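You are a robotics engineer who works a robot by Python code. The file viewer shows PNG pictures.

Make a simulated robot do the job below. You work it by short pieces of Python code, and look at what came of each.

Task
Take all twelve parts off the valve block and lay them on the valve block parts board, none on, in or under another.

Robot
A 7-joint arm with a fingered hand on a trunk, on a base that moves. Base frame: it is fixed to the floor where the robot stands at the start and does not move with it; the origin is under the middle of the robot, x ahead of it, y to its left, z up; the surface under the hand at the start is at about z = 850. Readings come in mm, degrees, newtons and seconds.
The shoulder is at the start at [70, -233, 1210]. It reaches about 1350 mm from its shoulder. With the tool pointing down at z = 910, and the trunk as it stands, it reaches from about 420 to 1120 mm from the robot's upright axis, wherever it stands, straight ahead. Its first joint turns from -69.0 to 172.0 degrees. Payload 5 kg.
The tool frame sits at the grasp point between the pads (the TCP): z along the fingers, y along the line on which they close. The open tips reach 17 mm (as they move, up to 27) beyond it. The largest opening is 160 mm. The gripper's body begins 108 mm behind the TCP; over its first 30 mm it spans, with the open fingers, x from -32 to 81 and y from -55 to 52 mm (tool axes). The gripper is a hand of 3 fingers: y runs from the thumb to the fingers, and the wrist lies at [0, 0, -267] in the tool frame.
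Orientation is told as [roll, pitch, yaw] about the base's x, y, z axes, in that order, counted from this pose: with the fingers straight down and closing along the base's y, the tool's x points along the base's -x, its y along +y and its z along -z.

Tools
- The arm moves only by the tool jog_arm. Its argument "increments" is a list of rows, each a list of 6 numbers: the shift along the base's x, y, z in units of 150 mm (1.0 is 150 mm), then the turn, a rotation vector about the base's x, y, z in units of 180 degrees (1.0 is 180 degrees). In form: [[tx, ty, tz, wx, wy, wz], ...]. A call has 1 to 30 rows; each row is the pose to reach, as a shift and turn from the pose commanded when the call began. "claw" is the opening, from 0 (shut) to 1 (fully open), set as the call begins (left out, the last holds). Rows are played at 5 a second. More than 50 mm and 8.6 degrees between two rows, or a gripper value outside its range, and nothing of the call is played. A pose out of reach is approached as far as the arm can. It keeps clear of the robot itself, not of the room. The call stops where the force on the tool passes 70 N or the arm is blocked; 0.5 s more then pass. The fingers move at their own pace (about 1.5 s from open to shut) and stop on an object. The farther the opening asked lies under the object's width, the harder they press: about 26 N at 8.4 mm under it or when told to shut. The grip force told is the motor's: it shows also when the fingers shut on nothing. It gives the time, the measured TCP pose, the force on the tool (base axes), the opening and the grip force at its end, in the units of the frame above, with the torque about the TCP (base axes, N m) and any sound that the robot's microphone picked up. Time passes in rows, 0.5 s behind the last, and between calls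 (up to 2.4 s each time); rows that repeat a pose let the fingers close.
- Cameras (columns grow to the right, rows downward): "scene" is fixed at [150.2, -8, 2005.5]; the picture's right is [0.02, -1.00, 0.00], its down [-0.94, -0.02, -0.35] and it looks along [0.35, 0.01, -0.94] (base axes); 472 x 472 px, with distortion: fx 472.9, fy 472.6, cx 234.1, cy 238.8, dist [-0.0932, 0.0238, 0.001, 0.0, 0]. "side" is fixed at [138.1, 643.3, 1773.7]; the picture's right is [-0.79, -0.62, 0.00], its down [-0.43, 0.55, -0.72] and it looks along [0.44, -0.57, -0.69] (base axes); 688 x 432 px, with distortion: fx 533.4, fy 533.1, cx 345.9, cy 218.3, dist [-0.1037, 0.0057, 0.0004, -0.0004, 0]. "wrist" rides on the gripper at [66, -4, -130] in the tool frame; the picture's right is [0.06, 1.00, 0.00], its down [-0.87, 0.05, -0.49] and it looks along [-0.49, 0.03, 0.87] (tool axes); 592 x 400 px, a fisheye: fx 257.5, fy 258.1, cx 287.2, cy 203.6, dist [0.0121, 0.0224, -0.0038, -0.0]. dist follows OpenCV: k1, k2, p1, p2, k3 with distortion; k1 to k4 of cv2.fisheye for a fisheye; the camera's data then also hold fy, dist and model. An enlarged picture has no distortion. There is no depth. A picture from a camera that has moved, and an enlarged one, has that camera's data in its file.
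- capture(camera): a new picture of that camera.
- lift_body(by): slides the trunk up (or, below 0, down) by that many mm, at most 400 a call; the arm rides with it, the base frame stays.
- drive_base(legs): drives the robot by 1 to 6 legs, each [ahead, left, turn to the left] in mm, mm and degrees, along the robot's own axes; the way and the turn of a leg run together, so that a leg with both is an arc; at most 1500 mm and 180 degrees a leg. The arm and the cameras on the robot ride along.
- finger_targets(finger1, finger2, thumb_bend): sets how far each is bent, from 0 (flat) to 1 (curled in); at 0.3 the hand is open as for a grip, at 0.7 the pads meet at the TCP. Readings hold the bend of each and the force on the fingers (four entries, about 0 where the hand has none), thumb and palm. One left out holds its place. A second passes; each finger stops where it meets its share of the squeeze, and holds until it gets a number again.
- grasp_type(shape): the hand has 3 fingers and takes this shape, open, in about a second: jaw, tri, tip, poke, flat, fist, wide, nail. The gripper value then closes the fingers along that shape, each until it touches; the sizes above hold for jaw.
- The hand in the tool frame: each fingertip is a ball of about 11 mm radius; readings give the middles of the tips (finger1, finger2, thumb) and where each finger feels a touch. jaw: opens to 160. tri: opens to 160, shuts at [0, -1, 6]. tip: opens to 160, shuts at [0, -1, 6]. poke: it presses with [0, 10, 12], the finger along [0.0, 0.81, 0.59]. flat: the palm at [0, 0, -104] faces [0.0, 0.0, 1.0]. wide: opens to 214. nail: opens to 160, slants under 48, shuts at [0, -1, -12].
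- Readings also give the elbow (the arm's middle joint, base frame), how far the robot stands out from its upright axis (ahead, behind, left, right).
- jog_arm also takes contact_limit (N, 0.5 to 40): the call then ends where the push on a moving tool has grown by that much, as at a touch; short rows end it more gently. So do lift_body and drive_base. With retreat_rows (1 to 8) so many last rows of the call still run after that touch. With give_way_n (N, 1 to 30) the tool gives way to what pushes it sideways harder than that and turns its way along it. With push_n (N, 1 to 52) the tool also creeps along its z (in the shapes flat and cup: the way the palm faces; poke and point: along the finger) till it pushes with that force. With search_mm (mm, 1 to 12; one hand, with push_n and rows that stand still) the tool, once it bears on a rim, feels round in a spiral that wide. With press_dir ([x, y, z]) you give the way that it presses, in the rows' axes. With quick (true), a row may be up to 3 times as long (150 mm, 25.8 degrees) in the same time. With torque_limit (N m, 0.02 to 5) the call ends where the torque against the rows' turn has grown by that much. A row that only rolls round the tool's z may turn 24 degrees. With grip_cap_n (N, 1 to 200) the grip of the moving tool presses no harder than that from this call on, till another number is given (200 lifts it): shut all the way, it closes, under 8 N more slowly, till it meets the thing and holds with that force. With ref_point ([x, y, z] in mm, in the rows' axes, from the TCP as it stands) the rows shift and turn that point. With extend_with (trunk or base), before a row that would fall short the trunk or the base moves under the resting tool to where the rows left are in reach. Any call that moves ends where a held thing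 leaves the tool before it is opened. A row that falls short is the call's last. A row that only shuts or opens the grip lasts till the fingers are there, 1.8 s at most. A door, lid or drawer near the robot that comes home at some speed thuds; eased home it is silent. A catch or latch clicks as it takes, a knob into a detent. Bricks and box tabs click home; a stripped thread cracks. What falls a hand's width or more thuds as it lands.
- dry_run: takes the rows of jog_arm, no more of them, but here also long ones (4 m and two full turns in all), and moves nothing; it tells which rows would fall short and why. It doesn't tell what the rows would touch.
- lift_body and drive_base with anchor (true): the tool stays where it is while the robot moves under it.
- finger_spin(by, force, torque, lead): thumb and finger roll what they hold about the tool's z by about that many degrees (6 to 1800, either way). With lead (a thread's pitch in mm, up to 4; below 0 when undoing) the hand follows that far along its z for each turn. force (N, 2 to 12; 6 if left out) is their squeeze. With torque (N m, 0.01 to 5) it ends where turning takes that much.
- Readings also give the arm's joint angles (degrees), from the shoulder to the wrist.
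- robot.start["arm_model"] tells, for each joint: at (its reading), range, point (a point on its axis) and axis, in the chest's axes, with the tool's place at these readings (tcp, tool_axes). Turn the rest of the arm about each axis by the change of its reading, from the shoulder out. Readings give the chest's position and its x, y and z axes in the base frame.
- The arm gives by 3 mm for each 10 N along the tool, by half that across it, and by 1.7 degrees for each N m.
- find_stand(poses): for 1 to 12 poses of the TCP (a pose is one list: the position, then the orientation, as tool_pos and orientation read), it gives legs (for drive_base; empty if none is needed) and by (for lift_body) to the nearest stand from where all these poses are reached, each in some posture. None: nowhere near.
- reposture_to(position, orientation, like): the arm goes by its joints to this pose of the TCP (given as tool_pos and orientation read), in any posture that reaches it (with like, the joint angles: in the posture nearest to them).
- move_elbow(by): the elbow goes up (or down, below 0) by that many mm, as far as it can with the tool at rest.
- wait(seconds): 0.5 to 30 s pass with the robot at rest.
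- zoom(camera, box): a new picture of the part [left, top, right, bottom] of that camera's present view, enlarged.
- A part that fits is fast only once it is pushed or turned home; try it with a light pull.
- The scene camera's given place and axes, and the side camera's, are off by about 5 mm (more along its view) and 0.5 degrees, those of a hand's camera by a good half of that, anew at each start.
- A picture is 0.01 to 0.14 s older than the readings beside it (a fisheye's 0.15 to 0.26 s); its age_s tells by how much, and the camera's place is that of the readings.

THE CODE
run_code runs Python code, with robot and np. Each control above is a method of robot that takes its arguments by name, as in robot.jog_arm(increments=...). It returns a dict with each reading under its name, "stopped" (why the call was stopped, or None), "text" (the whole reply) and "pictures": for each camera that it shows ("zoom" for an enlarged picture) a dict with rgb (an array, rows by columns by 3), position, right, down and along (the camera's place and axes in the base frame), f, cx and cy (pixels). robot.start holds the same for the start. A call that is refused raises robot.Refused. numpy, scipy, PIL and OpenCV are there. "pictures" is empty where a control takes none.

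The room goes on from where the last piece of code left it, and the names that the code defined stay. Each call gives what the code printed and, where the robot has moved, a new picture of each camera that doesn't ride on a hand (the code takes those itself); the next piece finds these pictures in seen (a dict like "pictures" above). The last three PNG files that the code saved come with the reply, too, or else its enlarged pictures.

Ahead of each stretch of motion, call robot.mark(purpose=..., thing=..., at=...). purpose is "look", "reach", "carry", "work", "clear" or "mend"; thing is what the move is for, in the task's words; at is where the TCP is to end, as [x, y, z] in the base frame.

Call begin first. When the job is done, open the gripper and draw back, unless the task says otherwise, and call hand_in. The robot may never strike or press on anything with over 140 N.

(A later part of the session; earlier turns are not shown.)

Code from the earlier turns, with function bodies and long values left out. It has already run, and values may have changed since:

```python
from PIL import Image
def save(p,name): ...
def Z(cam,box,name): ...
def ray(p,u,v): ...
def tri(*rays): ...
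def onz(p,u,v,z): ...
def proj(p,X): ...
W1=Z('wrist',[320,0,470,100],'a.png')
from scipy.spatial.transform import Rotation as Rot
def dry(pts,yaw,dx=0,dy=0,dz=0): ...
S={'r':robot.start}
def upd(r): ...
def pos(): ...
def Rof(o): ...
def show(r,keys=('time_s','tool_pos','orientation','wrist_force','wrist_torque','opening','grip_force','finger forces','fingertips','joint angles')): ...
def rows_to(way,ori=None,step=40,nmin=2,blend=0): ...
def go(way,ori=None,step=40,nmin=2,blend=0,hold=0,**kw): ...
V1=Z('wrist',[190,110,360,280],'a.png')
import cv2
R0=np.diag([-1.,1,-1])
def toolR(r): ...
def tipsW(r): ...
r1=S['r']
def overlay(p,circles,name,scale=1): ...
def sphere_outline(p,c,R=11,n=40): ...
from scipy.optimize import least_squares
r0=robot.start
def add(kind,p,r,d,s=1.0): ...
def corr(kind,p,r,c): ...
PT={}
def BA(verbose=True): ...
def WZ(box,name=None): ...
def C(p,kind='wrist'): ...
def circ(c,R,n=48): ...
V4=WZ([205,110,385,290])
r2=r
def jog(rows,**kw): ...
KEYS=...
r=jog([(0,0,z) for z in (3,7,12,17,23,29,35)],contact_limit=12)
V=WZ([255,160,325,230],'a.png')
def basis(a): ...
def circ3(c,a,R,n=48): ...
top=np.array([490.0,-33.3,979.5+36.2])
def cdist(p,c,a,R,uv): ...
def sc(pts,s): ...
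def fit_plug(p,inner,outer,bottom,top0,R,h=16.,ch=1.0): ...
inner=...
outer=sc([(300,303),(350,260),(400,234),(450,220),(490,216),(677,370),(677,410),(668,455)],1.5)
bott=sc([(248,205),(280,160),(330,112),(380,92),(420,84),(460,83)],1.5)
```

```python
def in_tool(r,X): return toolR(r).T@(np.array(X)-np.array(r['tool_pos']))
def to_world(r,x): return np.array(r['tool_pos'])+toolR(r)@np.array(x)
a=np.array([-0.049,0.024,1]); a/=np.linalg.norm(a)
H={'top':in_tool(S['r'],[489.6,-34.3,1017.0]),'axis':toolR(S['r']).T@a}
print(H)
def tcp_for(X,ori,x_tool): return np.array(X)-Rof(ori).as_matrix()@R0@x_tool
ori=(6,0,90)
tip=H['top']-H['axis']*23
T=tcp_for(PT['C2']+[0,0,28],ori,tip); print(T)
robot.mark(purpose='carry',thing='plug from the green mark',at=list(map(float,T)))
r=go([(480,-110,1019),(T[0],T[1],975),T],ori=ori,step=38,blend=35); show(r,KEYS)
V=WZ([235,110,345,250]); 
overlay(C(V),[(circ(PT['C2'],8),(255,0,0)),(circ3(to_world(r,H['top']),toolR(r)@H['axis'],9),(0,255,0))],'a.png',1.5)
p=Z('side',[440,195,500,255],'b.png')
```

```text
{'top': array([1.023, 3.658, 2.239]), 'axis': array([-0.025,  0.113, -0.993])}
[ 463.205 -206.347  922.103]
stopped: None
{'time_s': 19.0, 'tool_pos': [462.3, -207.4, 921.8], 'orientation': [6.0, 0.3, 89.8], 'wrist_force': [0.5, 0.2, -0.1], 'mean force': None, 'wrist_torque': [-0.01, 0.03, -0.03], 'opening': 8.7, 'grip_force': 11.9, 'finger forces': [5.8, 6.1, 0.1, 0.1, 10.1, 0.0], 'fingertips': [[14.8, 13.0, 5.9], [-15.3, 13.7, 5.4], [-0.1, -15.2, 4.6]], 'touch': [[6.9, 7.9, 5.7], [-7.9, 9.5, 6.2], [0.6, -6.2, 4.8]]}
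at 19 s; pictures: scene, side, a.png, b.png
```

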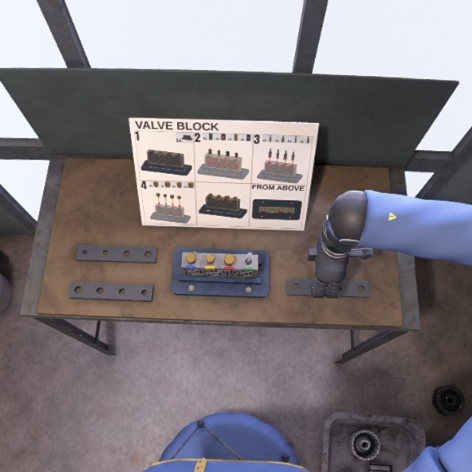

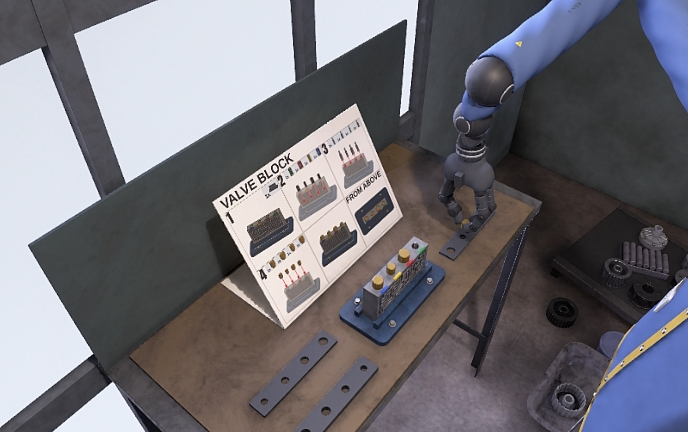

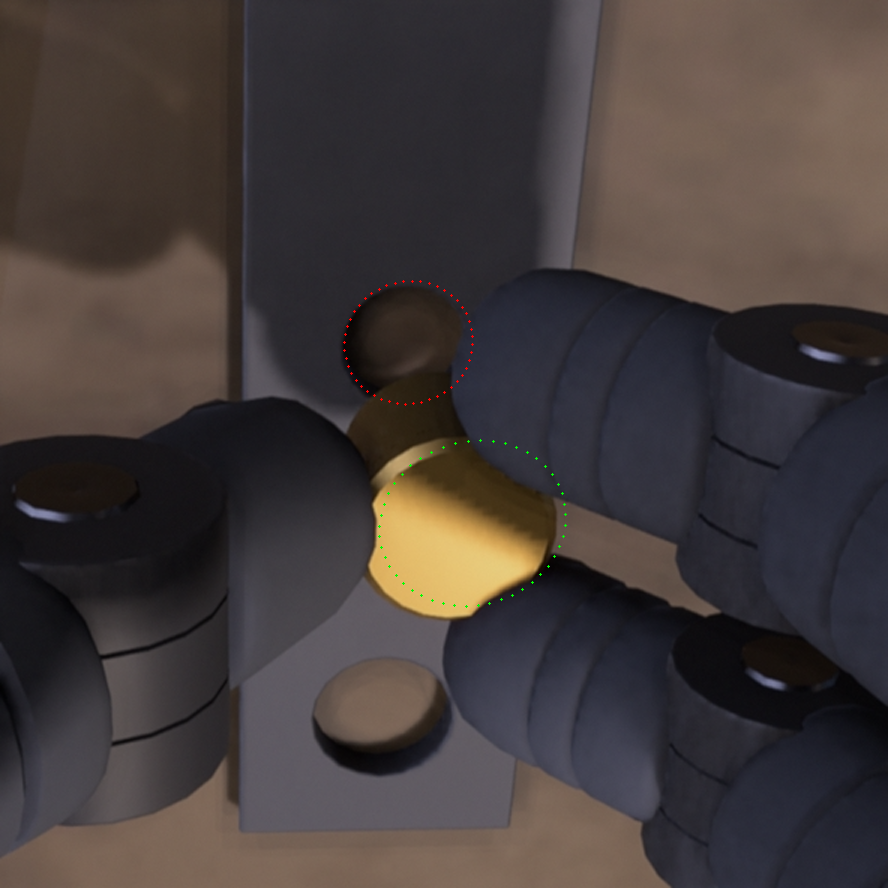

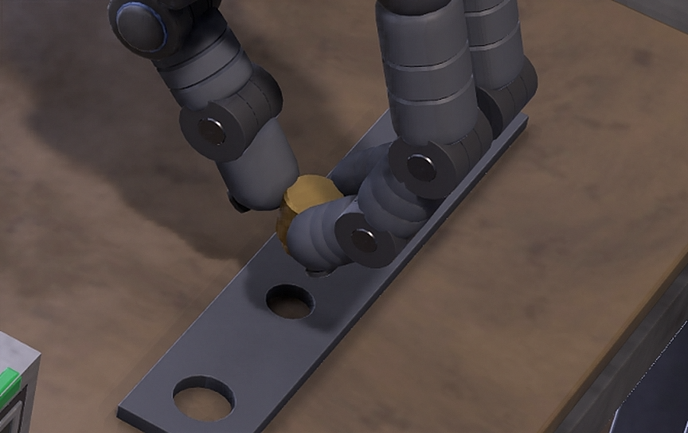

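```python
for p_,r_ in ((W1,r0),(V1,r1),(V4,r2),(V,r)):
    print(in_tool(r_,p_['position']), toolR(r_).T@p_['along'], toolR(r_).T@p_['right'])
Vh=V; rh=r
V=WZ([255,160,325,230]); overlay(C(V),[],'a.png',1.5)
```

```text
[  65.824   -4.576 -128.093] [-0.491  0.029  0.871] [0.062 0.998 0.001]
[  65.935   -4.632 -128.931] [-0.491  0.031  0.871] [ 0.062  0.998 -0.   ]
[  66.205   -5.102 -129.134] [-0.49   0.032  0.871] [ 0.063  0.998 -0.002]
[  66.305   -5.917 -129.583] [-0.493  0.032  0.869] [ 0.065  0.998 -0.   ]
at 19 s; pictures: a.png
```

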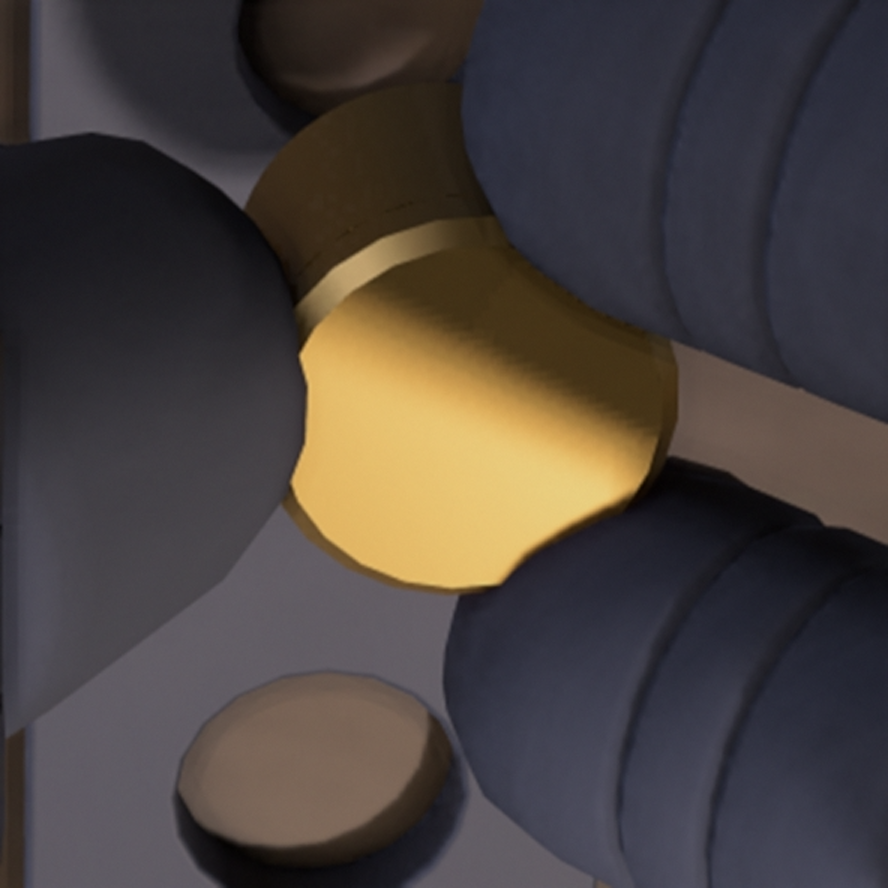

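```python
def camM(p): return np.array([p['right'],p['down'],p['along']]).T
def cam(): 
    return C(robot.capture(camera='wrist')['pictures']['wrist'])
def to_cam(p,X): return camM(p).T@(np.array(X)-p['position'])
def from_cam(p,x): return p['position']+camM(p)@x
c,t,e=fit_plug(C(V),inner,outer,bott,pos()+[-3,0,-2.5],10,16.5); print(c,t,e)
a=np.r_[np.radians(t),1]; a/=np.linalg.norm(a); tipw=c-a*23; print(tipw, PT['C2'])
d=PT['C2']-tipw; print(d)
dz=PT['C2'][2]+16.3-c[2]; print(dz)
robot.mark(purpose='carry',thing='plug from the green mark',at=list(map(float,pos()+[d[0],d[1],dz])))
r=jog([(d[0]*.6,d[1]*.6,-9),(d[0],d[1],-18),(d[0],d[1],d[2]+4)]+[(d[0],d[1],z) for z in np.linspace(d[2]+1,dz-1.0,4)],contact_limit=4); show(r,KEYS)
p=cam(); print(from_cam(p,to_cam(C(V),c)),from_cam(p,to_cam(C(V),tipw)))
V2_=WZ([235,130,345,250],'a.png'); p=Z('side',[440,205,500,255],'b.png')
```

```text
[ 459.882 -207.138  919.78 ] [-0.248  1.44 ] 0.6791751505029606
[ 459.982 -207.716  896.787] [ 459.539 -207.956  869.267]
[ -0.443  -0.24  -27.52 ]
-34.21284104867698
stopped: stopped in row 6: the force on the tool changed by as much as was asked; the commanded pose now lies on the row's line, as far along as the tool got
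{'time_s': 21.1, 'tool_pos': [463.1, -208.6, 894.6], 'orientation': [6.0, 0.3, 89.9], 'wrist_force': [-0.2, 0.5, 1.3], 'mean force': None, 'wrist_torque': [0.01, 0.01, 0.02], 'opening': 9.0, 'grip_force': 11.9, 'finger forces': [6.3, 7.2, 0.0, 0.0, 11.0, 0.0], 'fingertips': [[14.8, 13.0, 5.9], [-15.3, 13.7, 5.4], [-0.4, -15.3, 3.3]], 'touch': [[8.3, 8.1, 6.1], [-8.4, 9.3, 5.9], [0.1, -6.4, 4.7]]}
[ 457.986 -207.732  892.715] [ 458.103 -208.327  869.723]
at 21 s; pictures: scene, side, a.png, b.png
```

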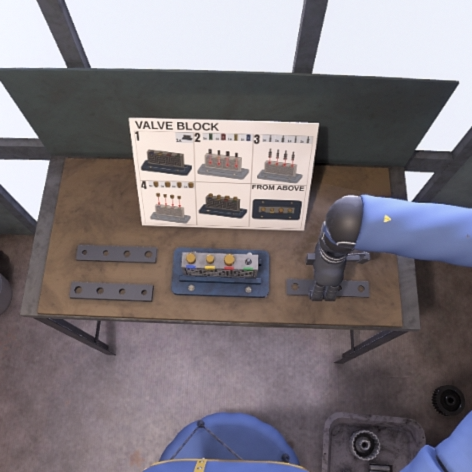

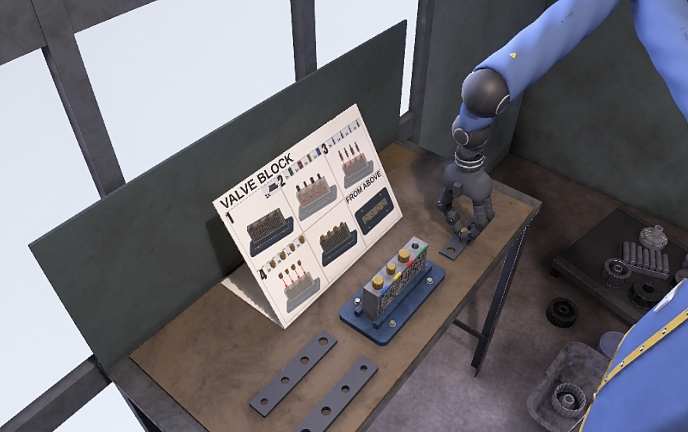

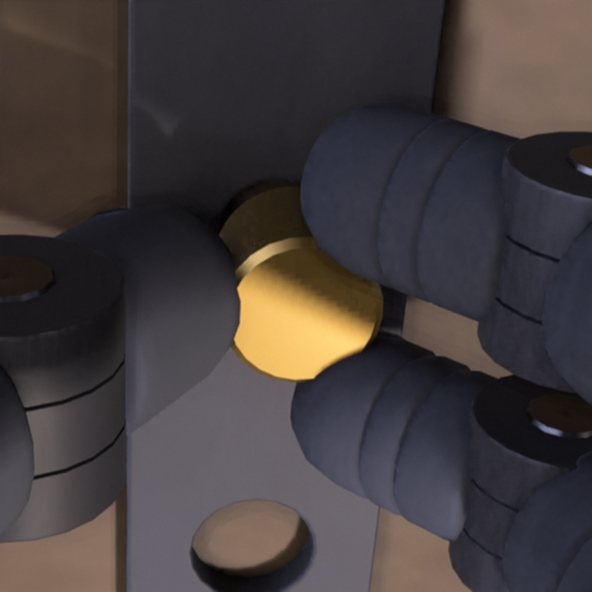

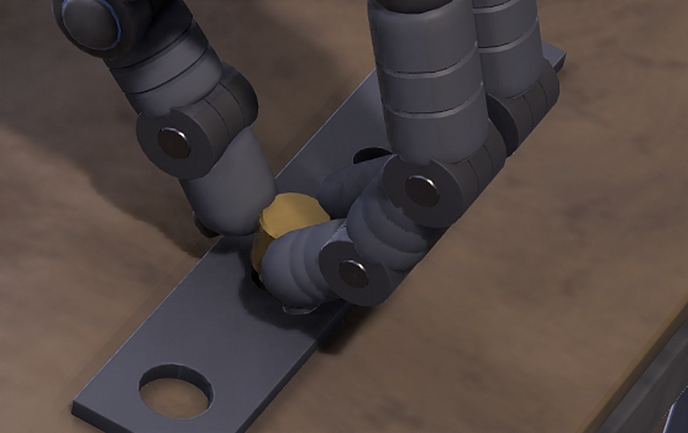

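```python
def fit_hole(p,c0,R,img=None,span=2.0,mask=None,show_=None):
    """edge points of a hole's upper rim (change away from the strip's grey), circle fit on the plane z=c0[2]"""
    from scipy.ndimage import map_coordinates, gaussian_filter
    im=gaussian_filter(np.asarray(p['rgb']).astype(float),(0.8,0.8,0)); c=np.array(c0,float)
    for it in range(3):
        P=[]
        rs=np.arange(R+span,R-span,-0.05)
        for t in np.linspace(0,2*np.pi,72,endpoint=False):
            if mask is not None and not mask(np.degrees(t)): continue
            X=c+np.outer(rs,[np.cos(t),np.sin(t),0]); uv=np.array([proj(p,x) for x in X])
            if uv.min()<1 or uv[:,0].max()>im.shape[1]-2 or uv[:,1].max()>im.shape[0]-2: continue
            prof=np.array([map_coordinates(im[...,k],[uv[:,1],uv[:,0]],order=1) for k in range(3)]).T
            g=np.linalg.norm(np.gradient(np.log(prof+8),axis=0),axis=1)
            i=np.argmax(g>0.55*g.max())
            while i<len(g)-1 and g[i+1]>g[i]: i+=1
            P.append(X[i])
        P=np.array(P)
        s=least_squares(lambda x:(np.linalg.norm(P[:,:2]-x[:2],axis=1)-x[2])/0.15,[c[0],c[1],R],loss='cauchy')
        c=np.r_[s.x[:2],c[2]]; R=s.x[2]; span=max(1.0,span*0.6)
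    return c,R,float(np.mean(np.abs(s.fun)<2))
Vn=WZ([225,120,365,280]); Vc=C(Vn)
print('now  ',fit_hole(Vc,PT['C1']+[-1,0,0],10), PT['C1'])
print('hover',fit_hole(C(Vh),PT['C1'],10), fit_hole(C(Vh),PT['C2'],8,mask=lambda t:t>300 or t<50 or 200<t))
print(from_cam(Vc,to_cam(C(V),c)),from_cam(Vc,to_cam(C(V),tipw)))
overlay(Vc,[(circ(PT['C2'],8),(255,0,0)),(circ(PT['C1'],10),(255,0,0)),(circ3(from_cam(Vc,to_cam(C(V),c)),a,9),(0,255,0))],'a.png',2)
p=Z('side',[455,220,485,250],'b.png')
```

```text
now   (array([ 460.101, -153.687,  869.268]), np.float64(9.858631800342646), 0.9444444444444444) [ 460.144 -152.947  869.268]
hover (array([ 460.34 , -152.606,  869.268]), np.float64(9.901227900301063), 0.9027777777777778) (array([ 459.856, -207.428,  869.267]), np.float64(7.848960553415915), 0.9512195121951219)
[ 457.986 -207.732  892.715] [ 458.103 -208.327  869.723]
at 21 s; pictures: a.png, b.png
```

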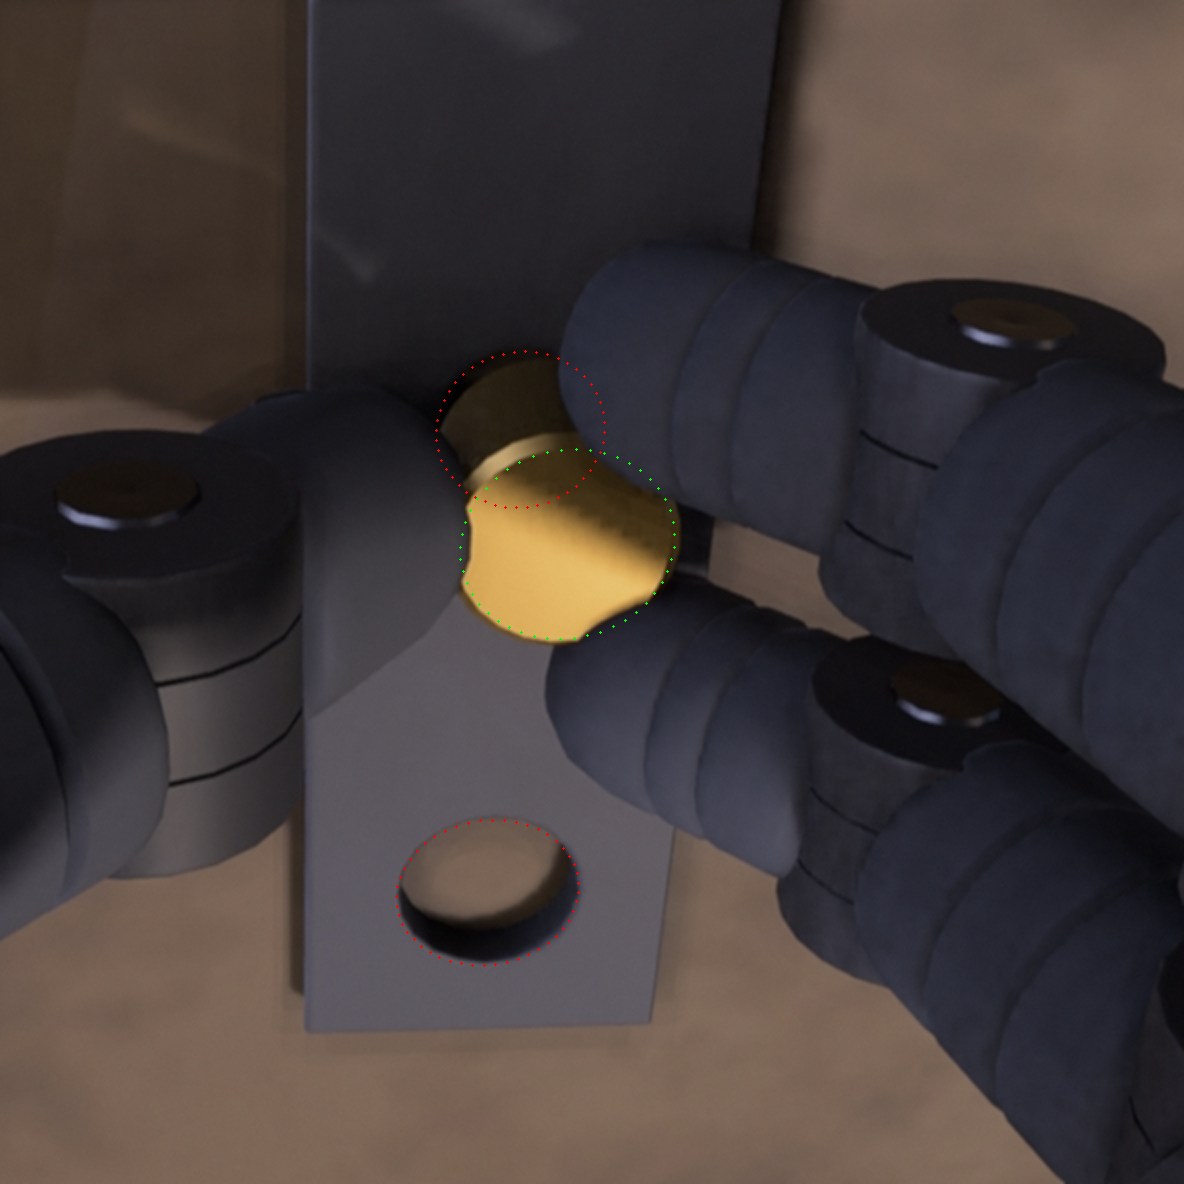

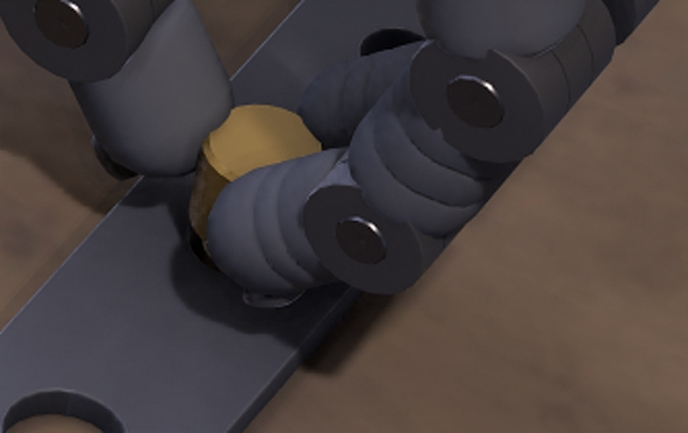

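```python
Hc={'top':to_cam(C(V),c),'tip':to_cam(C(V),tipw)}
def held(): 
    p=cam(); return from_cam(p,Hc['top']),from_cam(p,Hc['tip'])
robot.mark(purpose='carry',thing='plug from the green mark',at=[463.6,-208,887.5])
r=jog([(1.6,-0.1,0.3),(1.6,-0.1,-2),(1.6,-0.1,-5),(1.6,-0.1,-8)],contact_limit=4); show(r,KEYS); print(held())
V2_=WZ([235,130,345,250],'a.png'); p=Z('side',[440,205,500,255],'b.png')
```

```text
stopped: None
{'time_s': 22.1, 'tool_pos': [464.5, -208.6, 888.7], 'orientation': [6.0, 0.3, 89.9], 'wrist_force': [0.1, 0.4, 3.9], 'mean force': None, 'wrist_torque': [-0.01, 0.02, -0.02], 'opening': 9.0, 'grip_force': 12.6, 'finger forces': [7.0, 7.4, 0.0, 0.0, 11.0, 0.0], 'fingertips': [[14.8, 13.0, 5.9], [-15.3, 13.7, 5.4], [0.0, -15.1, 3.1]], 'touch': [[7.8, 7.3, 6.7], [-9.1, 8.5, 5.8], [0.3, -7.4, 5.3]]}
(array([ 459.717, -208.719,  885.983]), array([ 459.828, -209.327,  862.991]))
at 22 s; pictures: scene, side, a.png, b.png
```

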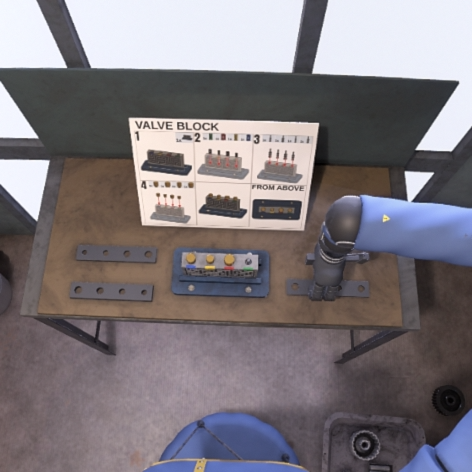

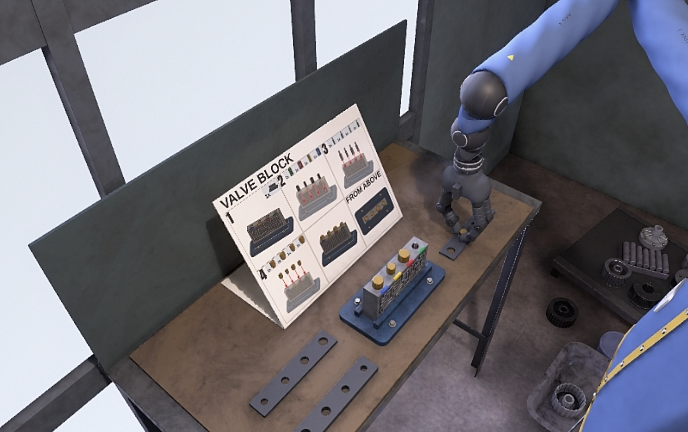

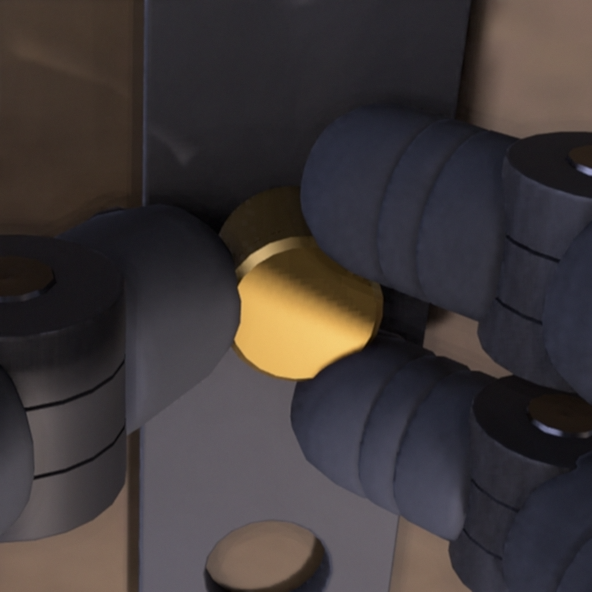

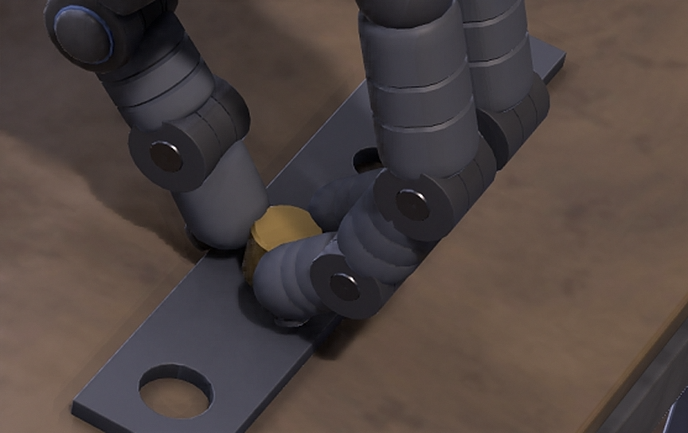

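```python
pn=robot.capture(camera='wrist')['pictures']['wrist']
smp=[(W1,r0),(V1,r1),(V4,r2),(Vh,rh),(pn,S['r'])]
CO=np.mean([in_tool(r_,C(p_)['position']) for p_,r_ in smp],0)
MC=Rot.from_matrix([toolR(r_).T@camM(C(p_)) for p_,r_ in smp]).mean().as_matrix()
def sync():
    p=cam(); Rt=camM(p)@MC.T
    r=dict(S['r']); r['tool_pos']=list(p['position']-Rt@CO); r['orientation']=list(Rot.from_matrix(Rt@R0).as_euler('xyz',degrees=True)); S['r']=r
    return np.array(r['tool_pos']),np.array(r['orientation'])
print(CO, sync(), 'top in tool',CO+MC@Hc['top'])
PT['C2']=np.array([459.7,-208.0,869.3])
def brief(r): print(r['stopped'],'|t',r['time_s'],'F',r['wrist_force'],'open',r['opening'],'grip',r['grip_force'],'ff',r['finger forces'],'touch',r.get('touch'),[l for l in r['text'].split('\n') if 'sound' in l or 'heard' in l])
def release_to(way,ori,claw,blend=25,step=40,**kw):
    rows=rows_to(way,ori,step,2,blend)
    return upd(robot.jog_arm(increments=[[0.]*6]+[[float(v) for v in x] for x in rows],claw=claw,**kw))
GT=np.array([0.3,2.7,2.9]); ORI=(4,0,90)
T=tcp_for(PT['red'],ORI,GT); print(T)
robot.mark(purpose='clear',thing='plug from the green mark',at=list(map(float,pos()+[0,0,25])))
r=jog([(0,0,0),(0,0,8),(0,0,25)],claw=0.19); brief(r); sync()
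robot.mark(purpose='reach',thing='plug at the red mark',at=list(map(float,T)))
r=go([(470,-170,985),(485,-70,1025),(T[0],T[1],1025),T+[0,0,0.5]],ori=ORI,blend=22); brief(r); print(sync())
V2_=WZ([205,110,385,290],'a.png'); p=Z('side',[440,205,500,255],'b.png')
```

```text
[  68.171   -4.391 -130.172] (array([ 463.233, -208.875,  888.715]), array([ 5.982,  0.251, 89.928])) top in tool [-0.164  3.213  3.083]
[493.974   9.965 982.205]
None |t 24.9 F [0.9, 0.1, -0.5] open 31.5 grip 0.1 ff [0.1, 0.0, 0.0, 0.0, 0.0, 0.0] touch None []
None |t 27.3 F [-0.2, -0.2, 0.7] open 31.5 grip 0.0 ff [0.0, 0.1, 0.0, 0.0, 0.1, 0.1] touch None []
(array([493.214,  10.286, 982.366]), array([ 4.398,  0.16 , 90.066]))
at 27 s; pictures: scene, side, a.png, b.png
```

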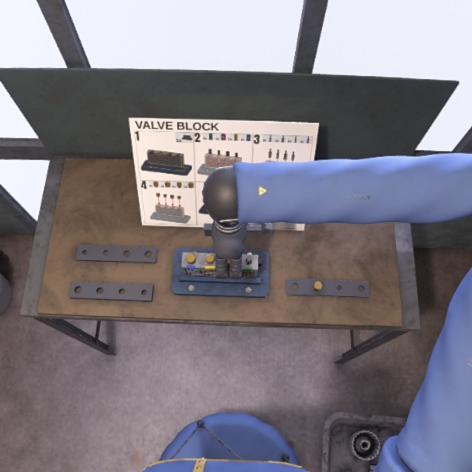

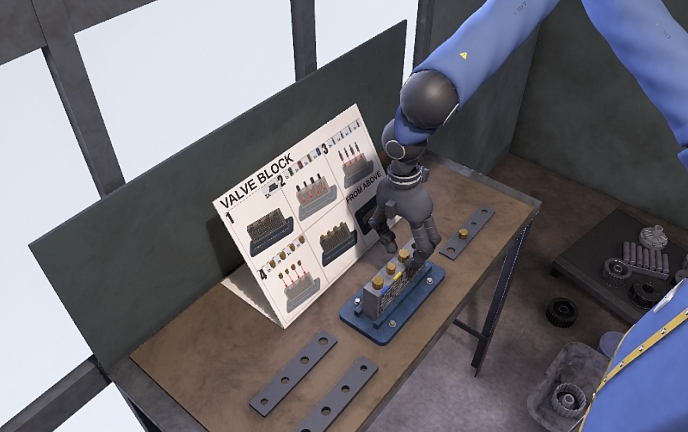

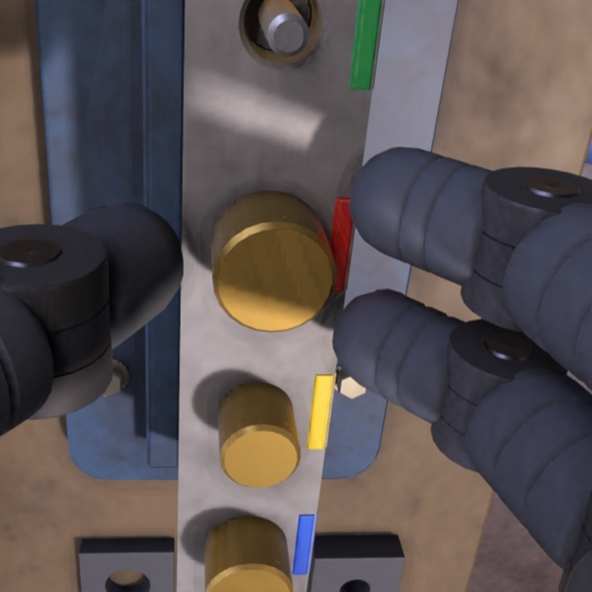

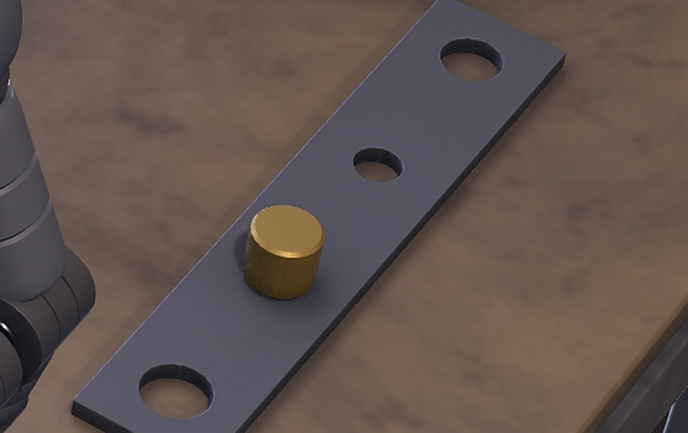

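```python
from scipy.ndimage import map_coordinates, gaussian_filter
def projN(p,X):
    v=np.asarray(X,float)-p['position']; z=v@p['along']
    return np.stack([p['cx']+p['f']*(v@p['right'])/z,p['cy']+p['f']*(v@p['down'])/z],-1)
def auto_plug(p,top0,R,h=16.5):
    im=gaussian_filter(np.asarray(p['rgb']).astype(float),(1,1,0)); L=np.log(im+8)
    br=(im[...,0]-im[...,2])/(im[...,0]+im[...,2]+4)
    x=np.r_[top0,0,0]
    for span in (1.6,0.8,0.45,0.4):
        c=x[:3]; a,u,v=basis([x[3],x[4],1]); sets=[]
        for (cc,RR,angs,kind) in ((c-a*1,R,np.r_[20:170:5],'sil'),(c-a*h,R,np.r_[205:335:4],'sil'),(c,R-1,np.r_[215:330:5],'e'),(c-a,R,np.r_[215:330:5],'e'),(c-a,R,np.r_[160:205:4],'sil')):
            pts=[]
            if kind=='e' and span>0.5: sets.append(pts); continue
            for t in np.radians(angs):
                rs=np.arange(RR-span,RR+span,0.04); uv=projN(p,cc+np.outer(rs,u*np.cos(t)+v*np.sin(t)))
                b=map_coordinates(br,[uv[:,1],uv[:,0]],order=1)
                if b[:3].mean()<0.3: continue
                prof=np.array([map_coordinates(L[...,k],[uv[:,1],uv[:,0]],order=1) for k in range(3)]).T
                if kind=='sil':
                    if b[-3:].mean()>b[:3].mean()-0.15: continue
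                    g=-np.gradient(b)
                else:
                    if b[-3:].mean()<0.3: continue
                    g=np.linalg.norm(np.gradient(prof,axis=0),axis=1)
                i=np.argmax(g)
                if 1<i<len(g)-2: pts.append(uv[i])
            sets.append(pts)
        def res(x):
            c=x[:3]; a=np.array([x[3],x[4],1.]); a/=np.linalg.norm(a)
            return np.r_[cdist(p,c-a,a,R,sets[0]+sets[3]+sets[4])/.1,cdist(p,c-a*h,a,R,sets[1])/.1,cdist(p,c,a,R-1,sets[2])/.1,(c[2]-top0[2])/.3,x[3:]/.1]
        x=least_squares(res,x,loss='cauchy').x
    a=np.array([x[3],x[4],1.]); a/=np.linalg.norm(a)
    return x[:3],a,[len(s) for s in sets]
def pick_plug(name,R):
    p0=pos()
    r=jog([(0,0,0)],claw=0.0,grip_cap_n=12); brief(r)
    if r['stopped'] or r.get('touch') is None or max(t[2] for t in r['touch'] if t)>12: print('CHECK'); return
    robot.mark(purpose='carry',thing='plug from the %s mark'%name,at=list(map(float,p0+[0,0,32])))
    r=jog([(0,0,z) for z in (3,8,13,18,23,28,32)],contact_limit=12); brief(r); print(sync())
def look_plug(top0,R):
    V=C(WZ([250,155,330,235])); c,a,n=auto_plug(V,top0,R)
    overlay(V,[(circ3(c,a,R-1),(255,0,0)),(circ3(c-a,a,R),(0,255,0)),(circ3(c-a*16.5,a,R),(0,255,255))],'a.png',1.5)
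    print(c,np.degrees(a[:2]),n); Hc['top']=to_cam(V,c); Hc['tip']=to_cam(V,c-a*23.3); return c,a
z0=pos()[2]
pick_plug('red',12)
c,a=look_plug(PT['red']+[-0.7,0,pos()[2]-z0],12)
p=Z('side',[380,215,440,270],'b.png')
```

```text
None |t 28.6 F [-0.8, -0.9, -0.3] open 14.3 grip 6.7 ff [1.3, 1.7, 0.1, 0.0, 2.3, 0.0] touch [[7.6, 10.0, 5.8], [-8.7, 10.4, 5.5], [-1.0, -10.6, 5.3]] []
stopped in row 6: the held thing left the tool; the commanded pose is now the measured one |t 30.2 F [-0.3, -0.9, -0.8] open 4.9 grip 10.8 ff [0.0, 0.0, 0.0, 0.0, 0.1, 0.0] touch None ['heard: pop']
(array([ 497.043,    7.525, 1003.6  ]), array([ 4.292,  0.107, 89.986]))
[ 490.378    9.665 1000.735] [0. 0.] [0, 0, 0, 0, 0]
at 30 s; pictures: scene, side, a.png, b.png
```

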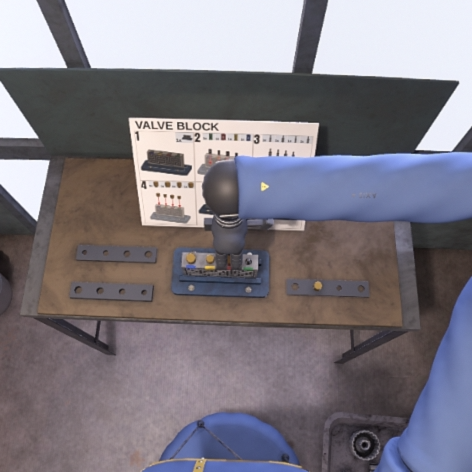

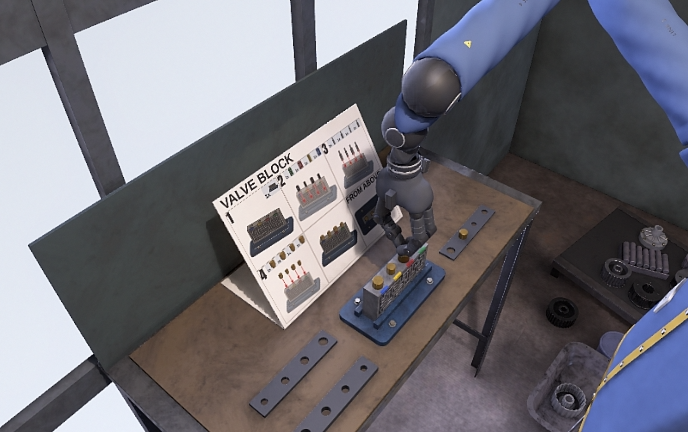

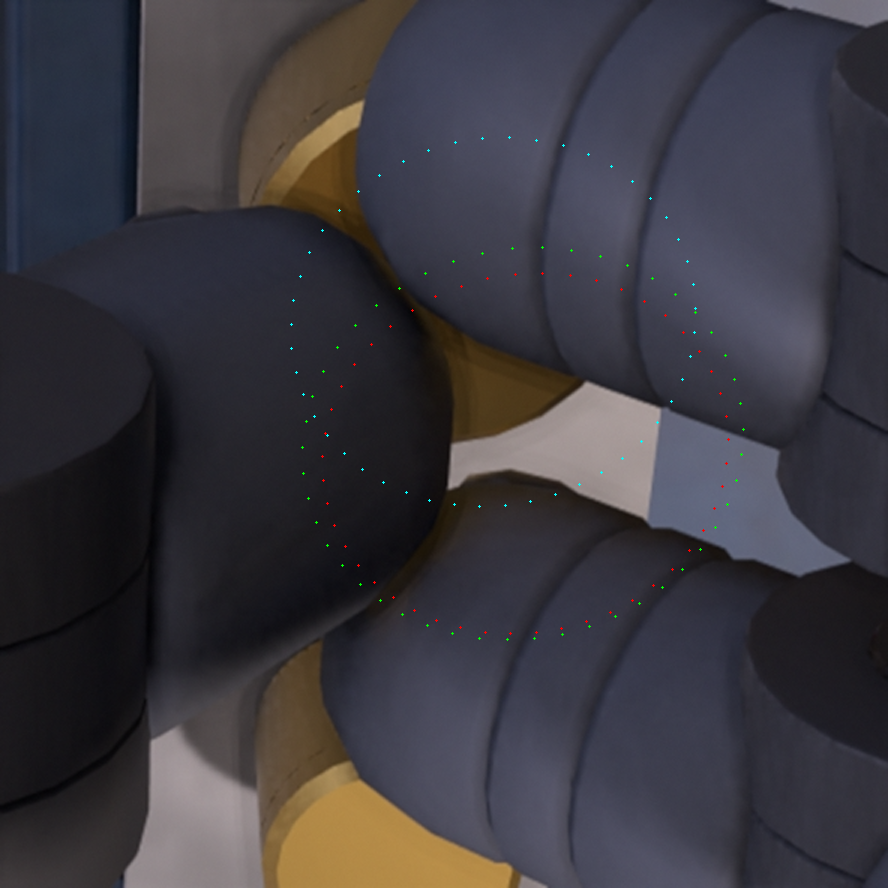

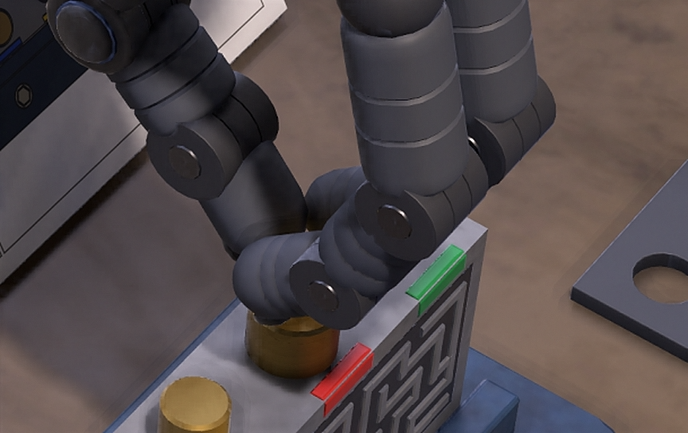

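```python
T=tcp_for(PT['red'],ORI,GT)
robot.mark(purpose='mend',thing='plug at the red mark',at=[float(T[0]),float(T[1]),1002])
r=go([(T[0],T[1],1002)],ori=ORI,claw=0.2); brief(r); print(sync())
V=C(WZ([235,135,335,235])); c,a,n=auto_plug(V,PT['red'],12); print(c,np.degrees(a[:2]),n)
overlay(V,[(circ3(PT['red'],(0,0,1),11),(255,0,0)),(circ3(PT['red']-[0,0,16.3],(0,0,1),12),(0,255,255))],'a.png',1.5)
p=C(Z('side',[380,225,440,275]),'side') if False else C(Z('side',[380,225,440,275],'b.png'),'side')
overlay(p,[(circ3(PT['red'],(0,0,1),11),(255,0,0)),(circ3(PT['red']-[0,0,16.3],(0,0,1),12),(0,255,255))],'b.png',1.5)
```

```text
None |t 31.1 F [-0.6, 0.5, -0.5] open 30.5 grip 0.1 ff [0.0, 0.1, 0.0, 0.0, 0.1, 0.0] touch None []
(array([ 492.584,   12.13 , 1002.114]), array([ 3.873,  0.007, 90.07 ]))
[491.705   9.614 979.449] [  9.175 -42.536] [29, 0, 0, 9, 2]
at 31 s; pictures: scene, side, a.png, b.png
```

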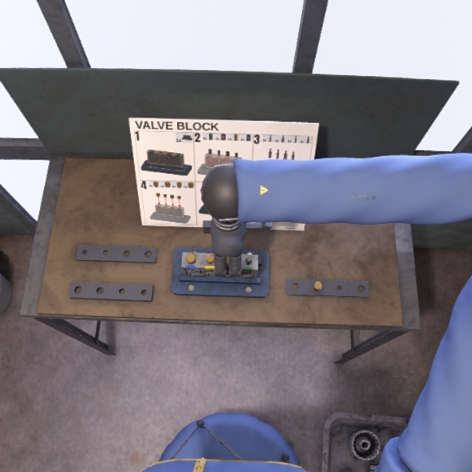

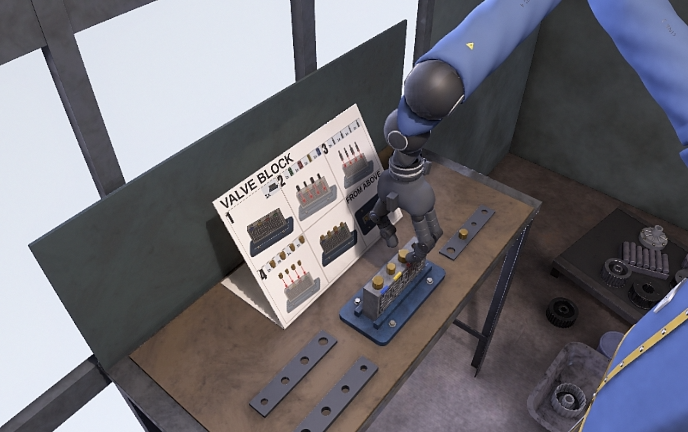

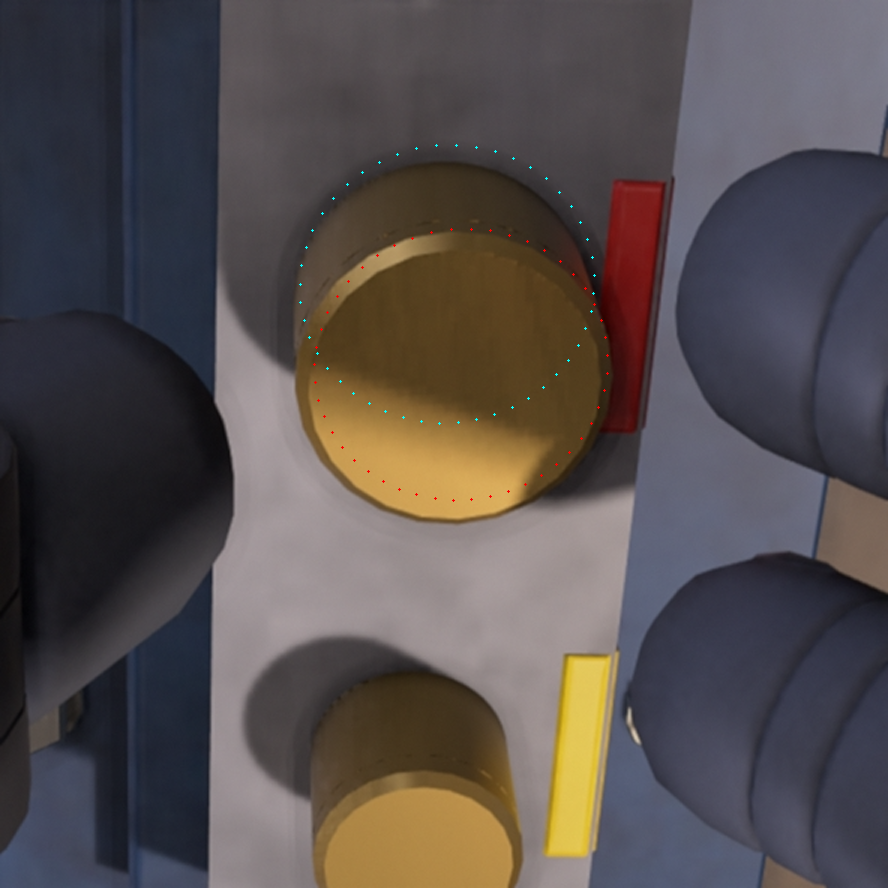

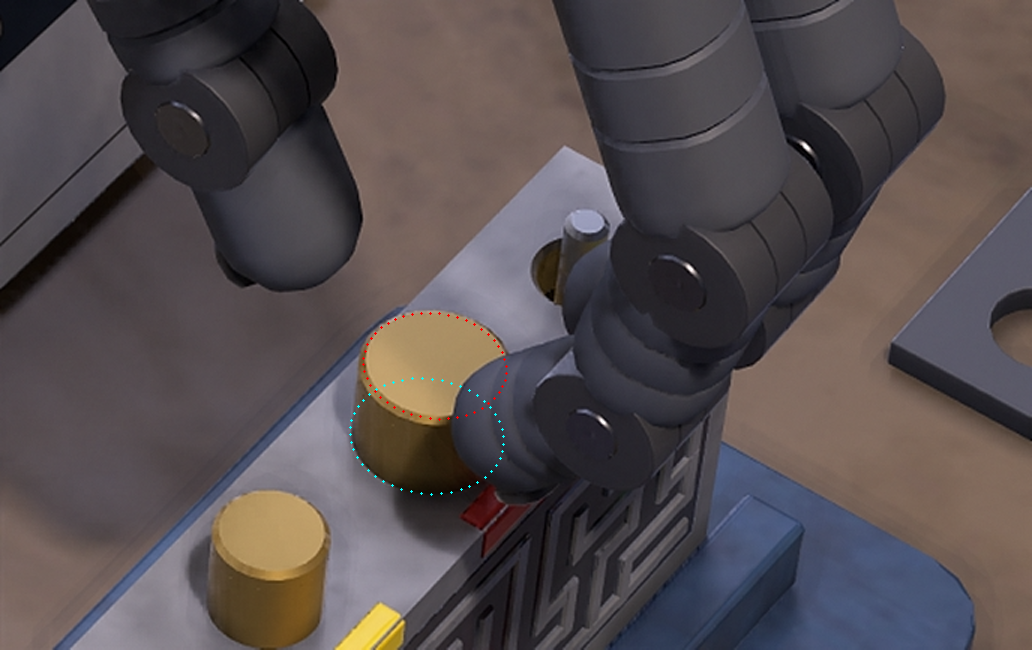

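```python
import inspect
def auto_plug(p,top0,R,h=16.5,tilt=.1,spans=(2.5,1.2,0.45,0.4)):
    im=gaussian_filter(np.asarray(p['rgb']).astype(float),(1,1,0)); L=np.log(im+8)
    br=(im[...,0]-im[...,2])/(im[...,0]+im[...,2]+4)
    x=np.r_[top0,0,0]
    for span in spans:
        c=x[:3]; a,u,v=basis([x[3],x[4],1]); sets=[]
        for (cc,RR,angs,kind) in ((c-a*1,R,np.r_[20:170:5],'sil'),(c-a*h,R,np.r_[205:335:4],'sil'),(c,R-1,np.r_[215:330:5],'e'),(c-a,R,np.r_[215:330:5],'e'),(c-a,R,np.r_[160:205:4],'sil')):
            pts=[]
            if kind=='e' and span>0.5: sets.append(pts); continue
            for t in np.radians(angs):
                rs=np.arange(RR-span,RR+span,0.04); uv=projN(p,cc+np.outer(rs,u*np.cos(t)+v*np.sin(t)))
                b=map_coordinates(br,[uv[:,1],uv[:,0]],order=1)
                if b[:3].mean()<0.15: continue
                prof=np.array([map_coordinates(L[...,k],[uv[:,1],uv[:,0]],order=1) for k in range(3)]).T
                if kind=='sil':
                    if b[-3:].mean()>b[:3].mean()-0.1: continue
                    g=-np.gradient(b)
                else:
                    if b[-3:].mean()<0.15: continue
                    g=np.linalg.norm(np.gradient(prof,axis=0),axis=1)
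                i=np.argmax(g)
                if 1<i<len(g)-2: pts.append(uv[i])
            sets.append(pts)
        def res(x):
            c=x[:3]; a=np.array([x[3],x[4],1.]); a/=np.linalg.norm(a)
            return np.r_[cdist(p,c-a,a,R,sets[0]+sets[3]+sets[4])/.15,cdist(p,c-a*h,a,R,sets[1])/.15,cdist(p,c,a,R-1,sets[2])/.15,(c[2]-top0[2])/.1,x[3:]/tilt]
        x=least_squares(res,x,loss='soft_l1').x
    a=np.array([x[3],x[4],1.]); a/=np.linalg.norm(a)
    return x[:3],a,[len(s) for s in sets]
sync()
V=C(WZ([235,135,335,235])); c,a,n=auto_plug(V,PT['red'],12,tilt=0.03); print(c,np.degrees(a[:2]),n, pos())
GT=np.array([0.1,2.9,2.6])
T=tcp_for(c,ORI,GT); print(T)
```

```text
[491.441  11.27  979.442] [-0.353  0.548] [29, 30, 23, 22, 1] [ 492.584   12.13  1002.114]
[494.516  11.37  981.834]
at 31 s; pictures: 109_zoom.png
```

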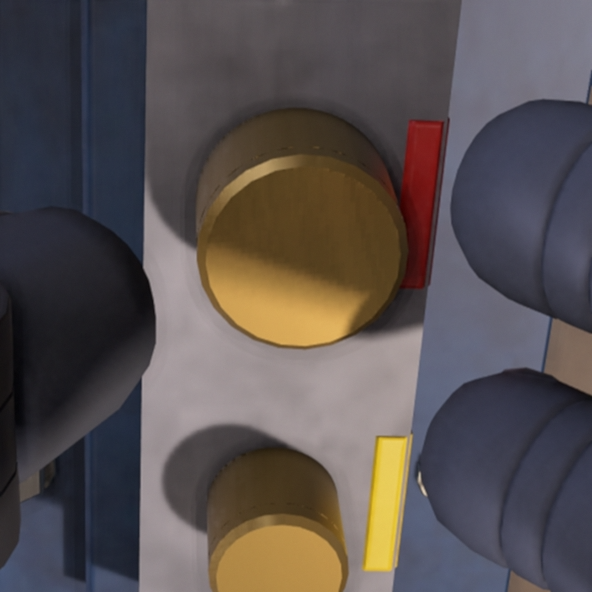

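```python
print(r['tool_pos'])
robot.mark(purpose='reach',thing='plug at the red mark',at=[494.2,9.8,982])
r=go([T+[-0.3,0,0.2]],ori=ORI,step=12); print(r['tool_pos'],sync())
r=jog([(0,0,0)]*4,claw=0.0,grip_cap_n=20); brief(r); print(r['tool_pos'],r['fingertips'],sync())
V=C(WZ([250,155,330,235],'a.png')); p=Z('side',[380,225,440,275],'b.png')
```

```text
[493.2, 11.4, 1001.4]
[494.2, 11.6, 981.4] (array([493.64 ,  10.095, 982.036]), array([ 3.826,  0.152, 90.111]))
None |t 33.9 F [-0.3, -0.2, -0.6] open 13.9 grip 20.0 ff [8.9, 9.0, 0.0, 0.0, 17.1, 0.1] touch [[9.3, 11.9, 6.8], [-9.0, 10.7, 6.5], [-0.9, -8.0, 4.7]] []
[494.2, 11.6, 981.3] [[15.1, 17.5, 5.8], [-15.4, 15.4, 5.7], [0.4, -17.0, 3.5]] (array([493.69 ,   9.971, 981.87 ]), array([ 3.802,  0.118, 90.116]))
at 34 s; pictures: scene, side, a.png, b.png
```

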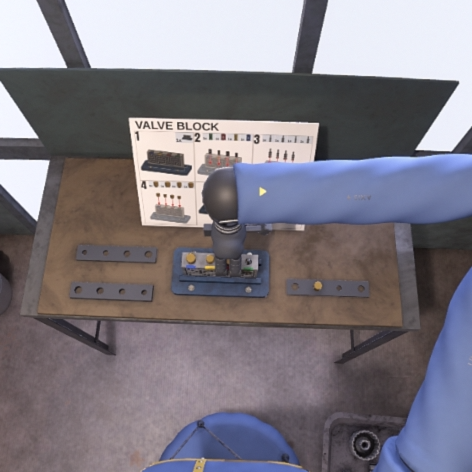

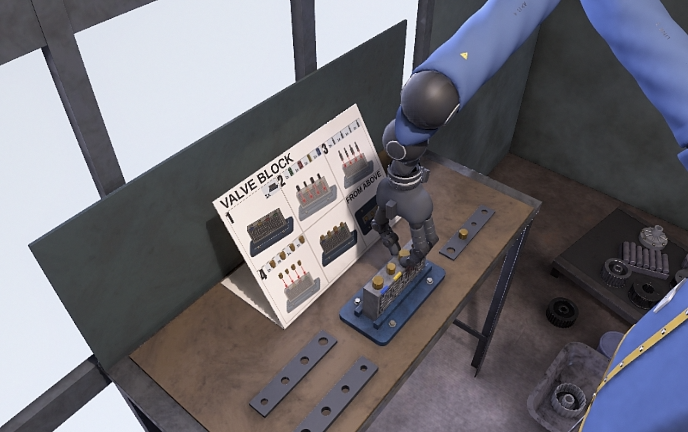

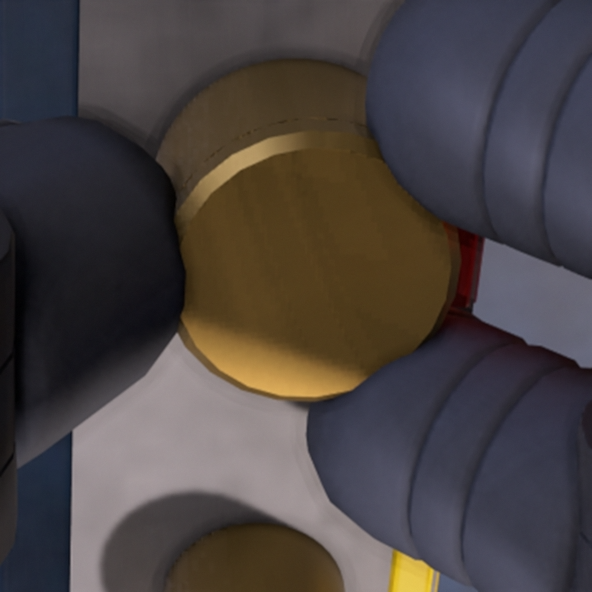

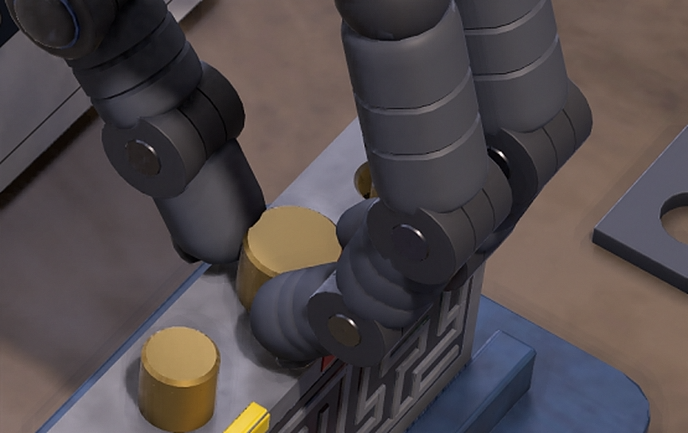

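```python
z0=pos()[2]
robot.mark(purpose='carry',thing='plug from the red mark',at=list(map(float,pos()+[0,0,32])))
r=jog([(0,0,z) for z in (2,5,9,14,19,24,28,32)],contact_limit=15); brief(r); print(r['tool_pos'],sync())
c,a=look_plug(to_world(S['r'],[0,3,2.4]),12)
p=Z('side',[380,215,440,270],'b.png')
```

```text
None |t 35.9 F [-1.3, 0.5, -0.4] open 13.8 grip 19.9 ff [9.0, 8.8, 0.0, 0.1, 17.1, 0.0] touch [[9.5, 11.7, 5.5], [-8.8, 10.5, 5.3], [-0.3, -7.6, 4.4]] []
[494.4, 10.6, 1013.5] (array([ 493.358,    9.921, 1013.964]), array([ 3.944, -0.022, 89.954]))
[ 490.091    8.988 1011.815] [-2.029  0.218] [13, 14, 16, 15, 11]
at 36 s; pictures: scene, side, a.png, b.png
```

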